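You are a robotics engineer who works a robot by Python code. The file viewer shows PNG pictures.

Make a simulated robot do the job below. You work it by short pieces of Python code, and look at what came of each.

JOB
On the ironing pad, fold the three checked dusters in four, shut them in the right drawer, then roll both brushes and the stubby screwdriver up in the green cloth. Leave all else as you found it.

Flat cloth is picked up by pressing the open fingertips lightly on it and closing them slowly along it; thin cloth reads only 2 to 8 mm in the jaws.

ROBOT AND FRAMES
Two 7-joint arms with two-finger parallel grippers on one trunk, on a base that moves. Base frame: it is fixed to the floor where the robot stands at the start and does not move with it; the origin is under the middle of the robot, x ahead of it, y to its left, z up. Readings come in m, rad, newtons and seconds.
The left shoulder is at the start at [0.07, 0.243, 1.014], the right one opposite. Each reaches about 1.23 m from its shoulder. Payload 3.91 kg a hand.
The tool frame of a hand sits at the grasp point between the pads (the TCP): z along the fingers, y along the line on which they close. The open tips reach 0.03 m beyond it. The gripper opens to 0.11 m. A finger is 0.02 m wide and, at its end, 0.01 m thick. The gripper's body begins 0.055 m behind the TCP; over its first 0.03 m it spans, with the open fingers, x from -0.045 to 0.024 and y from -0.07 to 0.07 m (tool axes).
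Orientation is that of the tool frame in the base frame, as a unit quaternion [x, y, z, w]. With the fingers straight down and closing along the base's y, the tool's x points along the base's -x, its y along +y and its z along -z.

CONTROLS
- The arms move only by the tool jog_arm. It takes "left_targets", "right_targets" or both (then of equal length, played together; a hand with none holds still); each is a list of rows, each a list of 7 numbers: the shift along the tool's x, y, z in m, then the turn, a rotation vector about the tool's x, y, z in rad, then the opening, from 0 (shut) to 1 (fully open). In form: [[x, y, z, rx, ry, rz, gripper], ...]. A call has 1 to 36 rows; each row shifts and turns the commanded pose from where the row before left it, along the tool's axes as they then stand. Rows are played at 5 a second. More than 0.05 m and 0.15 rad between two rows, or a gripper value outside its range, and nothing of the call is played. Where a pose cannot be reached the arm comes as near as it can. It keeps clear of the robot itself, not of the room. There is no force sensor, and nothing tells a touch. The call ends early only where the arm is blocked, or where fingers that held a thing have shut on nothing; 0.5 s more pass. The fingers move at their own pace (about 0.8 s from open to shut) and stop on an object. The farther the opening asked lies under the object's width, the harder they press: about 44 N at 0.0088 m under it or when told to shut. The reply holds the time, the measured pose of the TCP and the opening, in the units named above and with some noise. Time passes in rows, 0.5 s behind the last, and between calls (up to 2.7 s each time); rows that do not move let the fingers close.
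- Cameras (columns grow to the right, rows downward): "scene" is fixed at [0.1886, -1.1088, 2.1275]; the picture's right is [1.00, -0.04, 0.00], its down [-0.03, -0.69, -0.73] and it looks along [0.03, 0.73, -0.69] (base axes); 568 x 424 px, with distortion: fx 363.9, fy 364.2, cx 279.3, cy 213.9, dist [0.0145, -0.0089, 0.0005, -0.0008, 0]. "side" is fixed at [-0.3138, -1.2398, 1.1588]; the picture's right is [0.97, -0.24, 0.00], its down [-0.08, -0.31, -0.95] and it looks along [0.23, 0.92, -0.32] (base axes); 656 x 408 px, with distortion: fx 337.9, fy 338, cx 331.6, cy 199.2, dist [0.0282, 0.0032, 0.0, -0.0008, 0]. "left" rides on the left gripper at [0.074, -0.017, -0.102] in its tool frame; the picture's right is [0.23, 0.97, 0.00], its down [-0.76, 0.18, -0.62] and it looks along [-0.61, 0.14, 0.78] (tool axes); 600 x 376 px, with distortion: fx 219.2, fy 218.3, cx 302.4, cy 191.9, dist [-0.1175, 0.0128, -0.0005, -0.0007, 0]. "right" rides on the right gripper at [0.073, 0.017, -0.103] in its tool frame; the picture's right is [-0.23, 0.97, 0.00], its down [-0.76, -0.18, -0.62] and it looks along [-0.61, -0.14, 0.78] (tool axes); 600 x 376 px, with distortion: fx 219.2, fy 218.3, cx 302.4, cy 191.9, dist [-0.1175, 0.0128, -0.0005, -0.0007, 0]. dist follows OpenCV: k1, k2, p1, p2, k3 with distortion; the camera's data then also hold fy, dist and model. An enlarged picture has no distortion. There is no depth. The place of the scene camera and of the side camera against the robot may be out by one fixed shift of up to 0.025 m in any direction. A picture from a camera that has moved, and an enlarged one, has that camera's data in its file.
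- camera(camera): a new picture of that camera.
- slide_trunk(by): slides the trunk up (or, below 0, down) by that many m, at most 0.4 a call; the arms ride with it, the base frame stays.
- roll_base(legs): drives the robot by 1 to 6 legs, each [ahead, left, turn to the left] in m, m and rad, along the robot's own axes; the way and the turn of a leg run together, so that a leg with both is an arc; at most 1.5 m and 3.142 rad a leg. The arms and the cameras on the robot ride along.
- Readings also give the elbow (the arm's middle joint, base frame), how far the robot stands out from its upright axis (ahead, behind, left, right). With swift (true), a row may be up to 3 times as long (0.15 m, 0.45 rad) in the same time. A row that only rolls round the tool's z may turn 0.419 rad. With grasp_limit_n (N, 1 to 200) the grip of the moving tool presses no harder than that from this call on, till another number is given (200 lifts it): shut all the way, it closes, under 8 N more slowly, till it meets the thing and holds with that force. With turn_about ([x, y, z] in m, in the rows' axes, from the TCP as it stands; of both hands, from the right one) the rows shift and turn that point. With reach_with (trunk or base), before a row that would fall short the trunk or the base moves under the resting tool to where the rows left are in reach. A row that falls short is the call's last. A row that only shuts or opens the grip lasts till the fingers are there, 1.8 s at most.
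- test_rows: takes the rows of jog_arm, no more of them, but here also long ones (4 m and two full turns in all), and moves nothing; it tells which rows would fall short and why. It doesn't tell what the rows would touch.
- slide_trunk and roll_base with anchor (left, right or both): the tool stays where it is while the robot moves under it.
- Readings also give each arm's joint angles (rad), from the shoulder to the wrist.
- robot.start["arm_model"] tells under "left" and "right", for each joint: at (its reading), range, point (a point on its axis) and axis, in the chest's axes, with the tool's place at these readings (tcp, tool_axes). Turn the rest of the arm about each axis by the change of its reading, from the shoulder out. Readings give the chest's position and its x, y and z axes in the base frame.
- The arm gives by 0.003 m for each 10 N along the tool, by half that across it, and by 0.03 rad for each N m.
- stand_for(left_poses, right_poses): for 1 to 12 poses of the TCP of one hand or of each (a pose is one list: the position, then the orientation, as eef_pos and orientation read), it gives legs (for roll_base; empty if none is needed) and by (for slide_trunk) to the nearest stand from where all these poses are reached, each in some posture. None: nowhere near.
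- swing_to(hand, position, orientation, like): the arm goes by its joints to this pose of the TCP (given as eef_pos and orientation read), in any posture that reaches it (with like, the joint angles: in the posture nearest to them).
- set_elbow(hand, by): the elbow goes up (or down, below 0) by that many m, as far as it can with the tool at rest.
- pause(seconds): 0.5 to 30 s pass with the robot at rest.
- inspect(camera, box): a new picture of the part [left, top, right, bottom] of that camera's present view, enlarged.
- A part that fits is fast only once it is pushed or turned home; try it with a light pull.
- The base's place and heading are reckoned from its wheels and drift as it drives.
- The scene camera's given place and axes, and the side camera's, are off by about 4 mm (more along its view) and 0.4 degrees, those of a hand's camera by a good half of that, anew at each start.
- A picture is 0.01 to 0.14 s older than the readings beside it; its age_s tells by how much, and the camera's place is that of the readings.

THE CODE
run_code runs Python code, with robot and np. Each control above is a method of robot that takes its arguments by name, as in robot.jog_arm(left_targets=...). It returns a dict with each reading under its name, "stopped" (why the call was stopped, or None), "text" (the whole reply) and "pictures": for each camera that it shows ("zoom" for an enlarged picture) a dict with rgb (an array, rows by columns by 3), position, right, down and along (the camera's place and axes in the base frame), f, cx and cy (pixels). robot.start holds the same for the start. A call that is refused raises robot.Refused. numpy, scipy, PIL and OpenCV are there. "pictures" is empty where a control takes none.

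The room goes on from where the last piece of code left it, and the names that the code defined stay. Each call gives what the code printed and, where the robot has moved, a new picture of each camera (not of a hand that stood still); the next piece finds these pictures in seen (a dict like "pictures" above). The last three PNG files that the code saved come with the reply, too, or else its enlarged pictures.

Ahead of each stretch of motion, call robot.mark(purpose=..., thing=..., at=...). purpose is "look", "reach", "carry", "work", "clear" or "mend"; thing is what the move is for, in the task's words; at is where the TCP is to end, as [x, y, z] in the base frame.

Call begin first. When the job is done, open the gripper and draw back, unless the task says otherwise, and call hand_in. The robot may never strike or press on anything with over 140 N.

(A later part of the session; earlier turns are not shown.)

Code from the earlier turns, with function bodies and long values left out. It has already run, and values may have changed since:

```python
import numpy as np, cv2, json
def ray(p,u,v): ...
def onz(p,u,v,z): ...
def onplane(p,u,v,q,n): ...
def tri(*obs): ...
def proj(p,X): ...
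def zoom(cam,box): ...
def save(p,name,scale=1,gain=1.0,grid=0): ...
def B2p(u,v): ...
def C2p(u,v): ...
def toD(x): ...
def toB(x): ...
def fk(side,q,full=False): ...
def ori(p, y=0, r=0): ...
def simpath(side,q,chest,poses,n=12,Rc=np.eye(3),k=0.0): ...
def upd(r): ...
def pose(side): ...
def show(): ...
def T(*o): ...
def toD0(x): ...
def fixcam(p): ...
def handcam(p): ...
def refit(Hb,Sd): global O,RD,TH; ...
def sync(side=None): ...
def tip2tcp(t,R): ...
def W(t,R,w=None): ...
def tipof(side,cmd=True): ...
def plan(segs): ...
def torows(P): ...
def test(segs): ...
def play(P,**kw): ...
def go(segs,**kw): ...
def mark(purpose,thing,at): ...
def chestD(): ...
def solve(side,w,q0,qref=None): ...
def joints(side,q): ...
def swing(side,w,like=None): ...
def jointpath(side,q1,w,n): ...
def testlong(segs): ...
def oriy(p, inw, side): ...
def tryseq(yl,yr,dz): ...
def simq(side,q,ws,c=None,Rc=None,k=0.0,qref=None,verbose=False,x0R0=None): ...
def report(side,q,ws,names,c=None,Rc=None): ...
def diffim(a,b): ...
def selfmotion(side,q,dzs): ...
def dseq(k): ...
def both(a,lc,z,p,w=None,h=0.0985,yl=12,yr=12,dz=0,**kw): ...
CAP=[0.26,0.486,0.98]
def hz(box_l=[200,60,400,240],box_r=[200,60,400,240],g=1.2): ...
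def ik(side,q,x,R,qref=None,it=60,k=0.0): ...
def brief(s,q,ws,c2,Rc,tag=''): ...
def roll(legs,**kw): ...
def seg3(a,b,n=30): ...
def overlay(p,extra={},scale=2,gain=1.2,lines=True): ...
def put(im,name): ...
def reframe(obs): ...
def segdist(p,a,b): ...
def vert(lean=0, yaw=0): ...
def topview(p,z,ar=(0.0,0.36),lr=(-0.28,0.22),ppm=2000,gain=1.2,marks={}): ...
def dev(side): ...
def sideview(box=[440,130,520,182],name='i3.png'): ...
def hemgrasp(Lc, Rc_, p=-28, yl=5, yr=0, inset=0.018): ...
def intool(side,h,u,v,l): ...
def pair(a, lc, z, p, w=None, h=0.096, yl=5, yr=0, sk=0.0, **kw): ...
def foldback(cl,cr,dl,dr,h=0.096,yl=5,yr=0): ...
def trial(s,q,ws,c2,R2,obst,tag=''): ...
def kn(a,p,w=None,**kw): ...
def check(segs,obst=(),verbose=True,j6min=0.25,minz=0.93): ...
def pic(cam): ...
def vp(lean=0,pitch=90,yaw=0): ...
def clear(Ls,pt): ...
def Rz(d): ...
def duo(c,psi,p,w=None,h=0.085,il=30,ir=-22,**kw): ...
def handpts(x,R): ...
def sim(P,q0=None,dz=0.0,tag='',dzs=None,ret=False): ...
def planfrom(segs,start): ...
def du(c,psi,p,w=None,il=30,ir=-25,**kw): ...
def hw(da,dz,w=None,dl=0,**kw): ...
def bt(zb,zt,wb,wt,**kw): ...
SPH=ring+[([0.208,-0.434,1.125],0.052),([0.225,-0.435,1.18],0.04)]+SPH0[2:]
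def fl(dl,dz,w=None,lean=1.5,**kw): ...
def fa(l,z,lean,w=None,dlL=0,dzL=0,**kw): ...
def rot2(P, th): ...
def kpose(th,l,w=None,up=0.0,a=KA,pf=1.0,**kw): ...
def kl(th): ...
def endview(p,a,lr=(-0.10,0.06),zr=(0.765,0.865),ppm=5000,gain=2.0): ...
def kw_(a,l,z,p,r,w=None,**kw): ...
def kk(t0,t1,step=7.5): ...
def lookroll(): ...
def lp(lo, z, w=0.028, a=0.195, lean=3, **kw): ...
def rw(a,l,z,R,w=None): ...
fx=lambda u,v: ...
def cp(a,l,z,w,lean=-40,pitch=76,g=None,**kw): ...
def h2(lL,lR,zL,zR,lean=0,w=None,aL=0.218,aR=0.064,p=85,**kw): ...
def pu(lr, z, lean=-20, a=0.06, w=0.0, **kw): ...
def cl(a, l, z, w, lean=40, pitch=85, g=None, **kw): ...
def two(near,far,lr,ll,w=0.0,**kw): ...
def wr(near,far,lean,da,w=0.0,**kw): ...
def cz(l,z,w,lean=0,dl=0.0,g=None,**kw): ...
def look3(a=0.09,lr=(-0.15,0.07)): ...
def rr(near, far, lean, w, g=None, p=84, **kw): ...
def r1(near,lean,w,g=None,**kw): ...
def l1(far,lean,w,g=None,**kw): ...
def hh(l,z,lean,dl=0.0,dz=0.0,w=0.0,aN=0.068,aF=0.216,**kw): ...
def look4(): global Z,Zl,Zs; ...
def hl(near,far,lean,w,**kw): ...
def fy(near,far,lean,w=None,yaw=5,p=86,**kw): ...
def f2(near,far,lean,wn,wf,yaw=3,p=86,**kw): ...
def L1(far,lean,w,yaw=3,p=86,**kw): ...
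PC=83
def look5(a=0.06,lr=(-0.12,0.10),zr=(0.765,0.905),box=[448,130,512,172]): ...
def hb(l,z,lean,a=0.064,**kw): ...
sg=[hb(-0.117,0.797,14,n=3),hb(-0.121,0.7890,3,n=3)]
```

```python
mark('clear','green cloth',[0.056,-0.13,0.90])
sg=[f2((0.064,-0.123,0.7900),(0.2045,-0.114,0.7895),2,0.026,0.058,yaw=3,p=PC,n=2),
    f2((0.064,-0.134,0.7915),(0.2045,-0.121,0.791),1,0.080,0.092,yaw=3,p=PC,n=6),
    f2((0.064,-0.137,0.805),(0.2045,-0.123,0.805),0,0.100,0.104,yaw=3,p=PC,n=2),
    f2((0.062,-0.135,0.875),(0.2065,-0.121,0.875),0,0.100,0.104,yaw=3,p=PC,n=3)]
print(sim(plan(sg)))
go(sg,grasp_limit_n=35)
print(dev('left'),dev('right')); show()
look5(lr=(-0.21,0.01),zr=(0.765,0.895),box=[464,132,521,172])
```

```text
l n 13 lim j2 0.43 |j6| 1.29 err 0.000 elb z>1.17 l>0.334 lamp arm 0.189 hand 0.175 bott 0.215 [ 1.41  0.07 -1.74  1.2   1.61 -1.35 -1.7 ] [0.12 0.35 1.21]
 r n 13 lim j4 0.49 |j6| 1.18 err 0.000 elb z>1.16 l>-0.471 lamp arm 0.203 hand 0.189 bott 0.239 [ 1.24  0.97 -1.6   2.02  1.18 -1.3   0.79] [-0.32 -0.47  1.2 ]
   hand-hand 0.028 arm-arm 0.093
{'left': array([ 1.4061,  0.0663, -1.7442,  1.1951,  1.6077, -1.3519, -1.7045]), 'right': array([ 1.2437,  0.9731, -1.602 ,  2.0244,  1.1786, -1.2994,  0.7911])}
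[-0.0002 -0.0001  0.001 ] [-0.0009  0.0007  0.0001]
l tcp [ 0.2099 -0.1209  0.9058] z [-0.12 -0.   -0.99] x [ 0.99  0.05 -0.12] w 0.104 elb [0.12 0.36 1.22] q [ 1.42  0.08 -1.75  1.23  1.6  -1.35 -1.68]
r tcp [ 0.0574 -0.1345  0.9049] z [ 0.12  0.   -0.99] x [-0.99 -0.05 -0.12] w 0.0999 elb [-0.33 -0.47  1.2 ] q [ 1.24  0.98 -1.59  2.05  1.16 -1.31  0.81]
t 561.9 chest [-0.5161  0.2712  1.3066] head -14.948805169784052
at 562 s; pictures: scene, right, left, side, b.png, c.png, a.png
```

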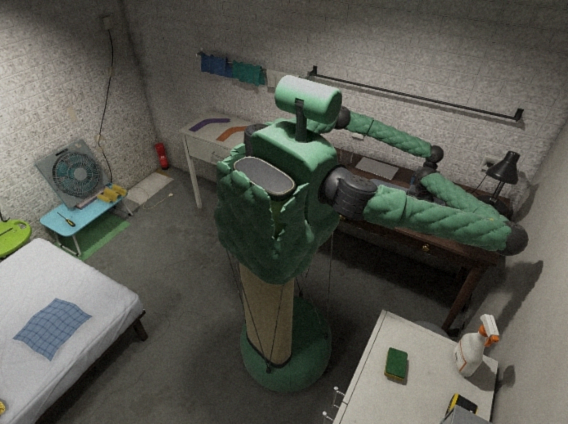

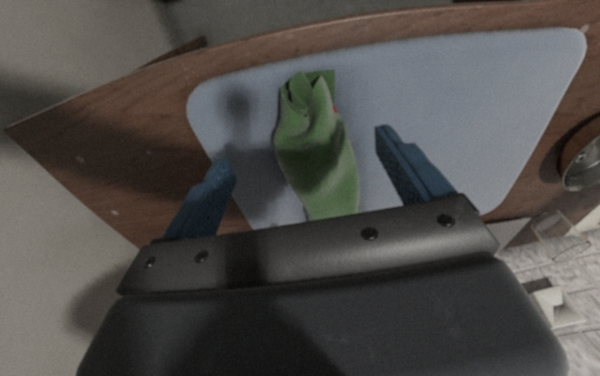

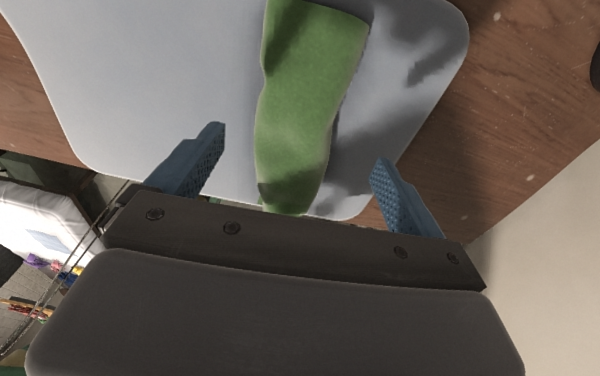

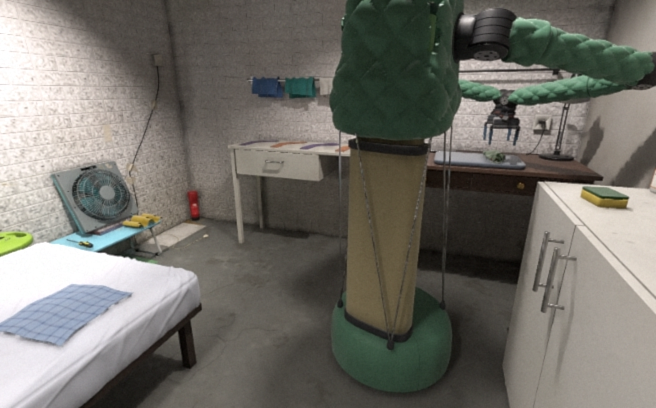

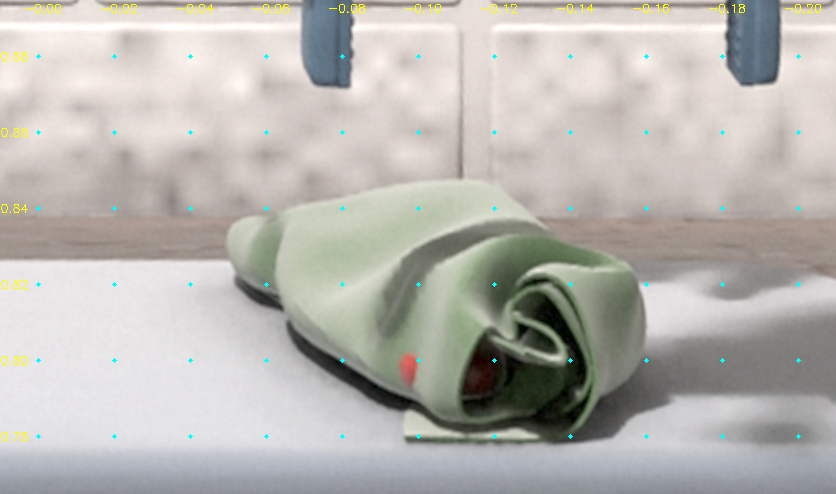

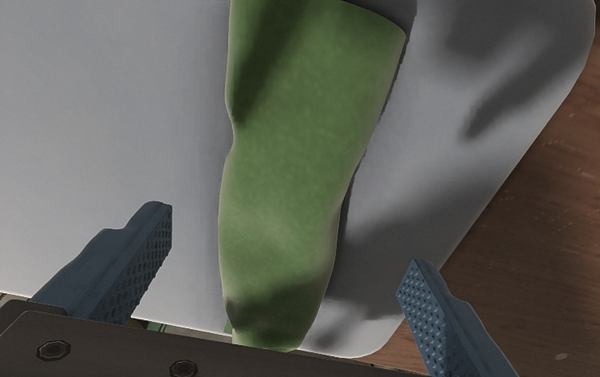

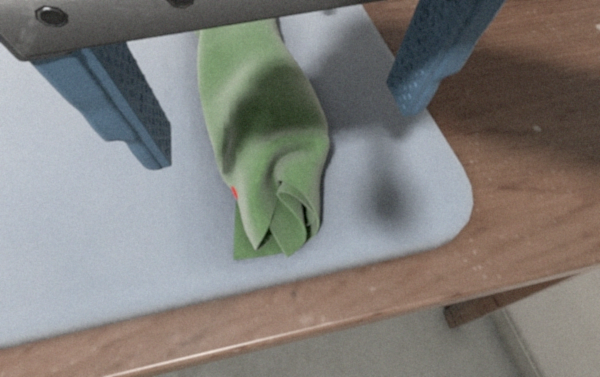

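```python
pl=pic('left'); pr=pic('right')
A=topview(pl,0.80,ar=(0.10,0.34),lr=(-0.24,0.0),ppm=2500,gain=1.5)
B=topview(pr,0.80,ar=(-0.02,0.22),lr=(-0.24,0.0),ppm=2500,gain=1.5)
put(np.hstack([A,B]),'a.png')
Z=zoom('right',[255,50,375,170]); put((255*np.clip(Z['rgb']/255*1.6,0,1)**0.8).astype(np.uint8)[::-1,::-1],'b.png')
Zs=zoom('side',[480,145,512,166]); put(np.clip(Zs['rgb']*1.3,0,255).astype(np.uint8),'c.png')
```

```text
at 562 s; pictures: a.png, b.png, c.png
```

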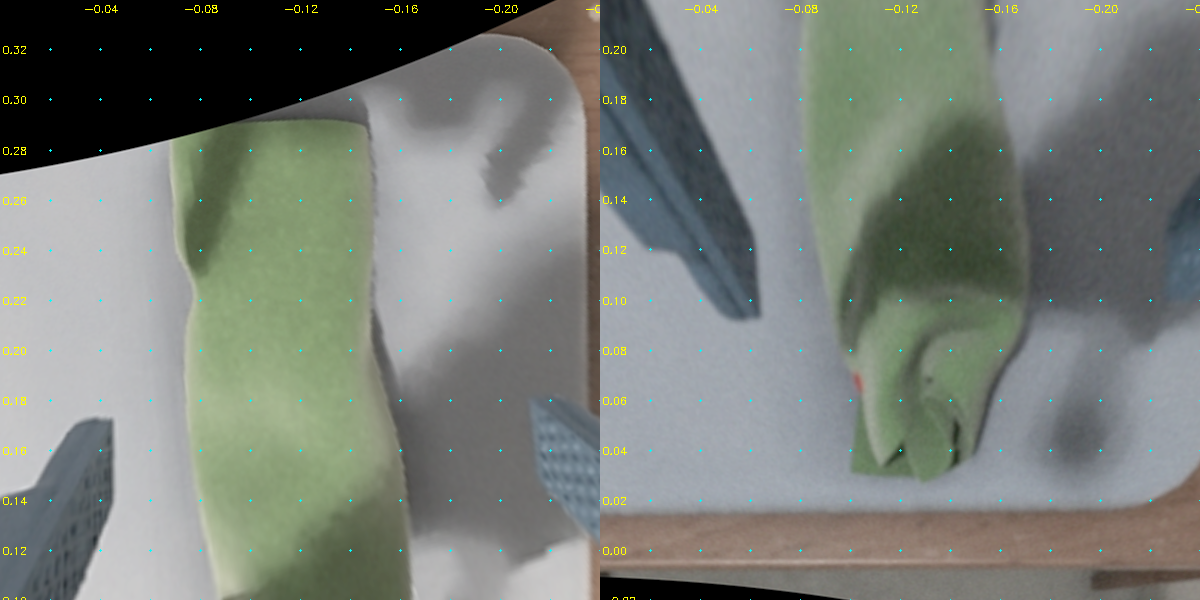

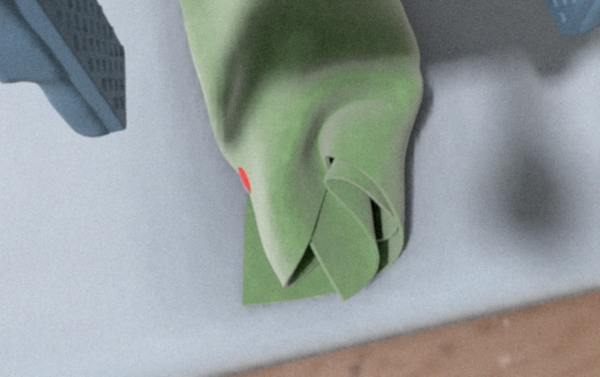

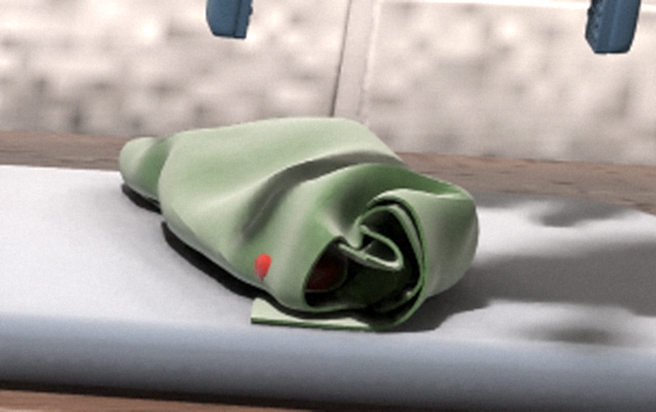

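```python
sg=[dict(right=W(np.array((0.035,-0.11,0.94)),vp(0,80,2),0.11),left=W(np.array((0.205,-0.05,0.95)),vp(0,82,183),0.11),n=3),
    dict(right=W(np.array((-0.06,-0.05,1.02)),vp(0,72,0),0.11),left=W(np.array((0.13,0.14,1.08)),vp(0,85,183),0.11),n=6)]
print(sim(plan(sg)))
print(CAP); print(SPH)
```

```text
l n 9 lim j2 0.52 |j6| 1.37 err 0.000 elb z>1.23 l>0.381 lamp arm 0.214 hand 0.191 bott 0.229 [ 1.64  0.61 -1.67  1.95  1.69 -1.48 -1.5 ] [0.12 0.64 1.34]
 r n 9 lim j4 0.03 |j6| 1.32 err 0.003 elb z>1.20 l>-0.492 lamp arm 0.217 hand 0.195 bott 0.217 [ 1.32  1.07 -1.51  2.48  1.08 -1.45  1.17] [-0.36 -0.49  1.23]
   hand-hand 0.045 arm-arm 0.114
{'left': array([ 1.6425,  0.6069, -1.6714,  1.9487,  1.691 , -1.4832, -1.4998]), 'right': array([ 1.3226,  1.0668, -1.5086,  2.4833,  1.0849, -1.4483,  1.1708])}
[0.26, 0.486, 0.98]
[([np.float64(0.269), np.float64(-0.433), np.float64(1.07)], 0.006), ([np.float64(0.26374768774327884), np.float64(-0.4058294763020786), np.float64(1.0715224093497744)], 0.006), ([np.float64(0.2487903679018718), np.float64(-0.38279541853575516), np.float64(1.075857864376269)], 0.006), ([np.float64(0.2264051568331912), np.float64(-0.3674045531916986), np.float64(1.0823463313526982)], 0.006), ([np.float64(0.2), np.float64(-0.362), np.float64(1.09)], 0.006), ([np.float64(0.17359484316680882), np.float64(-0.3674045531916986), np.float64(1.097653668647302)], 0.006), ([np.float64(0.15120963209812824), np.float64(-0.3827954185357551), np.float64(1.104142135623731)], 0.006), ([np.float64(0.13625231225672121), np.float64(-0.4058294763020786), np.float64(1.1084775906502258)], 0.006), ([np.float64(0.131), np.float64(-0.433), np.float64(1.11)], 0.006), ([np.float64(0.13625231225672121), np.float64(-0.4601705236979214), np.float64(1.1084775906502258)], 0.006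), ([np.float64(0.1512096320981282), np.float64(-0.48320458146424483), np.float64(1.104142135623731)], 0.006), ([np.float64(0.1735948431668088), np.float64(-0.4985954468083013), np.float64(1.097653668647302)], 0.006), ([np.float64(0.2), np.float64(-0.504), np.float64(1.09)], 0.006), ([np.float64(0.22640515683319123), np.float64(-0.49859544680830137), np.float64(1.0823463313526982)], 0.006), ([np.float64(0.24879036790187178), np.float64(-0.4832045814642449), np.float64(1.075857864376269)], 0.006), ([np.float64(0.2637476877432788), np.float64(-0.46017052369792144), np.float64(1.0715224093497744)], 0.006), ([0.208, -0.434, 1.125], 0.052), ([0.225, -0.435, 1.18], 0.04), ([np.float64(0.42), -0.47, np.float64(0.8)], 0.02), ([np.float64(0.424), -0.47, np.float64(0.8600000000000001)], 0.02), ([np.float64(0.428), -0.47, np.float64(0.92)], 0.02), ([np.float64(0.432), -0.47, np.float64(0.9800000000000001)], 0.02), ([np.float64(0.436), -0.47, np.float64(1.04)], 0.02), ([np.float64(0.44), -0.47, np.float64(1.1)], 0.02), ([np.float64(0.44), np.float64(-0.47), np.float64(1.1)], 0.02), ([np.float64(0.39), np.float64(-0.46249999999999997), np.float64(1.1175000000000002)], 0.02), ([np.float64(0.33999999999999997), np.float64(-0.45499999999999996), np.float64(1.135)], 0.02), ([np.float64(0.29), np.float64(-0.44749999999999995), np.float64(1.1525)], 0.02), ([np.float64(0.24), np.float64(-0.43999999999999995), np.float64(1.1700000000000002)], 0.02), ([0.414, -0.472, 0.74], 0.085)]
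at 562 s; pictures: none, as the robot has not moved
```

```python
sg=[dict(right=W(np.array((0.05,-0.115,0.94)),vp(0,80,2),0.11),left=W(np.array((0.205,-0.05,0.95)),vp(0,82,183),0.11),n=3),
    dict(right=W(np.array((0.03,-0.07,1.03)),vp(0,74,0),0.11),left=W(np.array((0.15,0.13,1.08)),vp(0,85,183),0.11),n=6)]
print(sim(plan(sg)))
mark('clear','green cloth',[0.022,-0.07,1.059])
go(sg,grasp_limit_n=200)
show()
Zc=zoom('scene',[330,150,490,270]); put(np.clip(Zc['rgb']*1.5,0,255).astype(np.uint8),'a.png')
Zs=zoom('side',[425,115,605,215]); put(Zs['rgb'],'b.png')
Zs=zoom('side',[480,145,512,166]); put(np.clip(Zs['rgb']*1.3,0,255).astype(np.uint8),'c.png')
```

```text
l n 9 lim j6 0.52 |j6| 1.37 err 0.000 elb z>1.23 l>0.381 lamp arm 0.214 hand 0.191 bott 0.229 [ 1.64  0.59 -1.67  1.89  1.69 -1.49 -1.53] [0.13 0.63 1.34]
 r n 9 lim j4 0.23 |j6| 1.32 err 0.000 elb z>1.20 l>-0.480 lamp arm 0.213 hand 0.191 bott 0.239 [ 1.37  0.99 -1.49  2.28  1.19 -1.44  1.04] [-0.32 -0.48  1.24]
   hand-hand 0.040 arm-arm 0.109
{'left': array([ 1.64  ,  0.5858, -1.6699,  1.8937,  1.6939, -1.4874, -1.5336]), 'right': array([ 1.3714,  0.9909, -1.4912,  2.2836,  1.1884, -1.4364,  1.0439])}
l tcp [0.1522 0.1308 1.1111] z [-0.09 -0.   -1.  ] x [ 0.99  0.05 -0.09] w 0.1079 elb [0.13 0.63 1.34] q [ 1.66  0.58 -1.67  1.91  1.7  -1.49 -1.52]
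r tcp [ 0.0207 -0.0692  1.0585] z [ 0.28 -0.   -0.96] x [-0.96  0.   -0.28] w 0.11 elb [-0.33 -0.48  1.25] q [ 1.38  1.   -1.49  2.3   1.18 -1.43  1.05]
t 564.2 chest [-0.5168  0.2756  1.3061] head -14.948805169784052
at 564 s; pictures: scene, right, left, side, a.png, b.png, c.png
```

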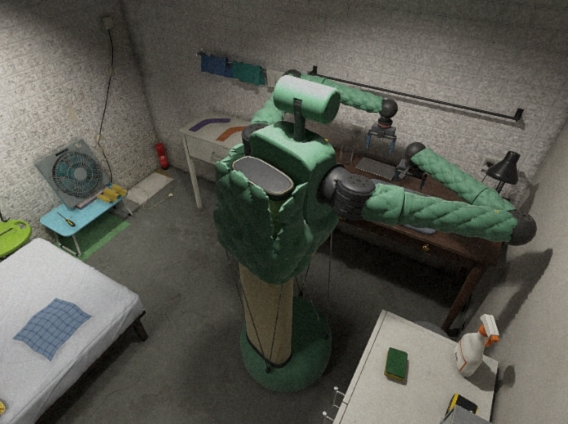

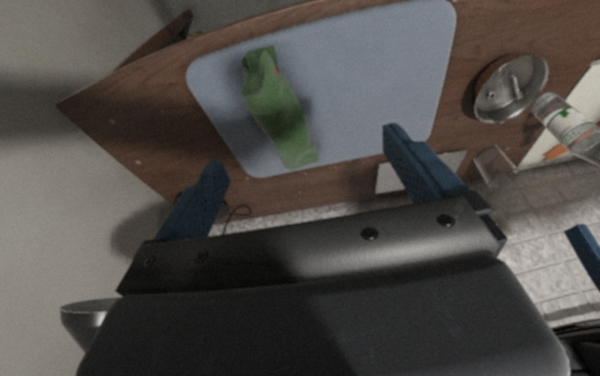

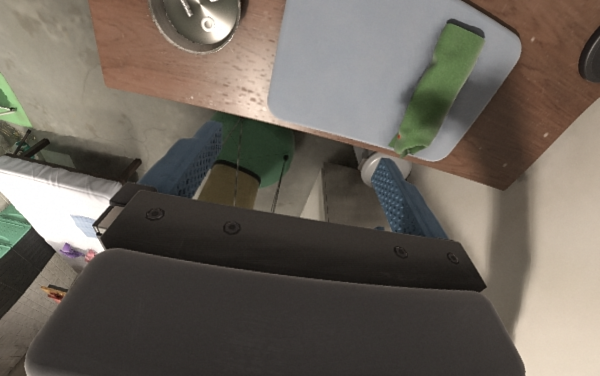

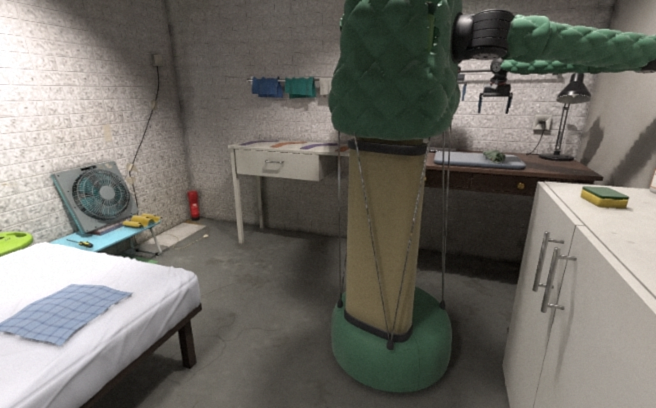

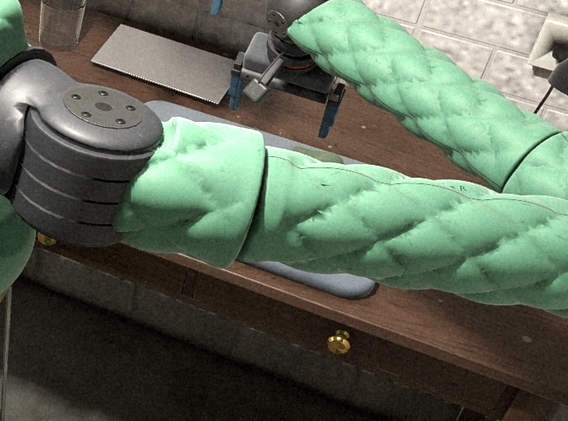

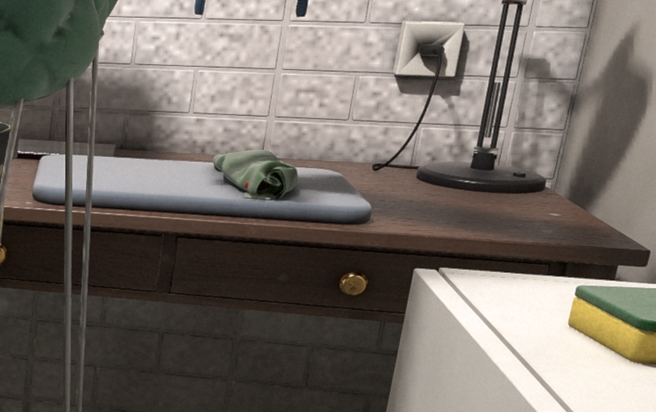

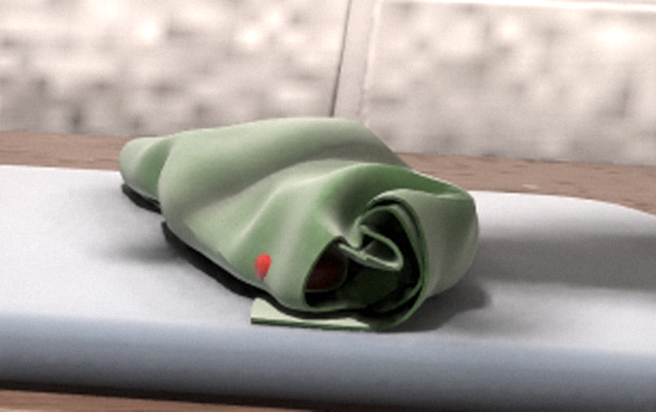

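```python
Z=zoom('right',[200,25,360,185]); put((255*np.clip(Z['rgb']/255*1.6,0,1)**0.8).astype(np.uint8)[::-1,::-1],'a.png')
Z=zoom('left',[350,0,530,175]); put(np.clip(Z['rgb']*1.2,0,255).astype(np.uint8),'b.png')
s0=robot.start['pictures']['scene']['rgb']; s1=robot.camera(camera='scene')['pictures']['scene']['rgb']
d0=robot.start['pictures']['side']['rgb']; d1=robot.camera(camera='side')['pictures']['side']['rgb']
top=np.hstack([s0,s1]); bot=np.hstack([d0,d1]); bot=cv2.resize(bot,(top.shape[1],int(bot.shape[0]*top.shape[1]/bot.shape[1])))
put(np.clip(np.vstack([top,bot])*1.25,0,255).astype(np.uint8),'c.png')
```

```text
at 564 s; pictures: a.png, b.png, c.png
```

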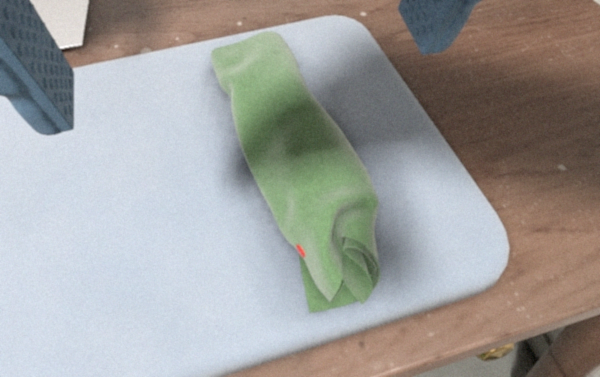

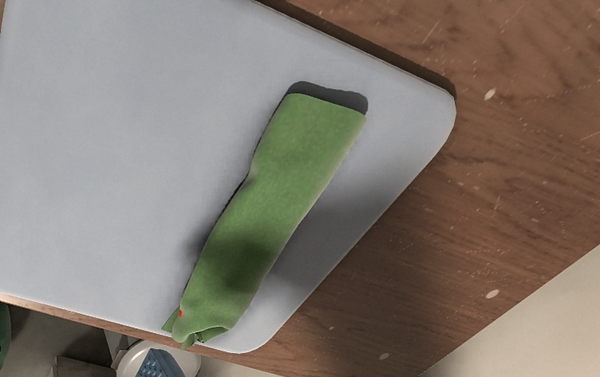

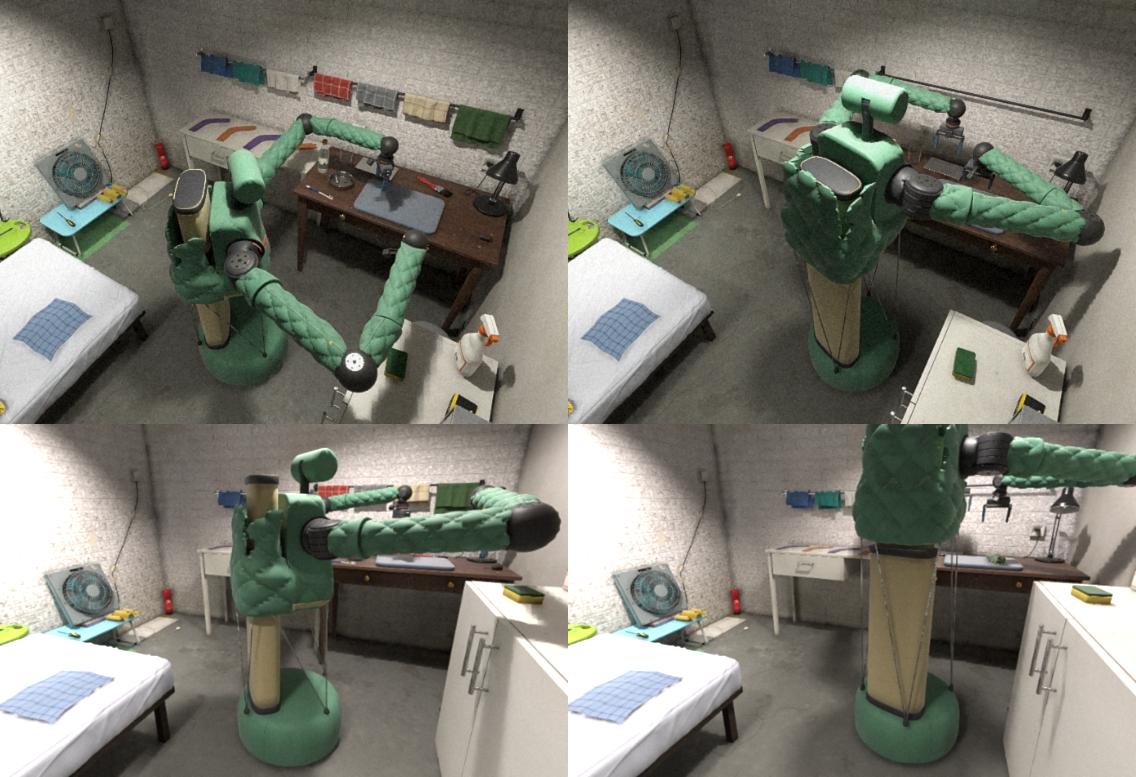

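Request:
hand_in()

```text
Handed in.
```

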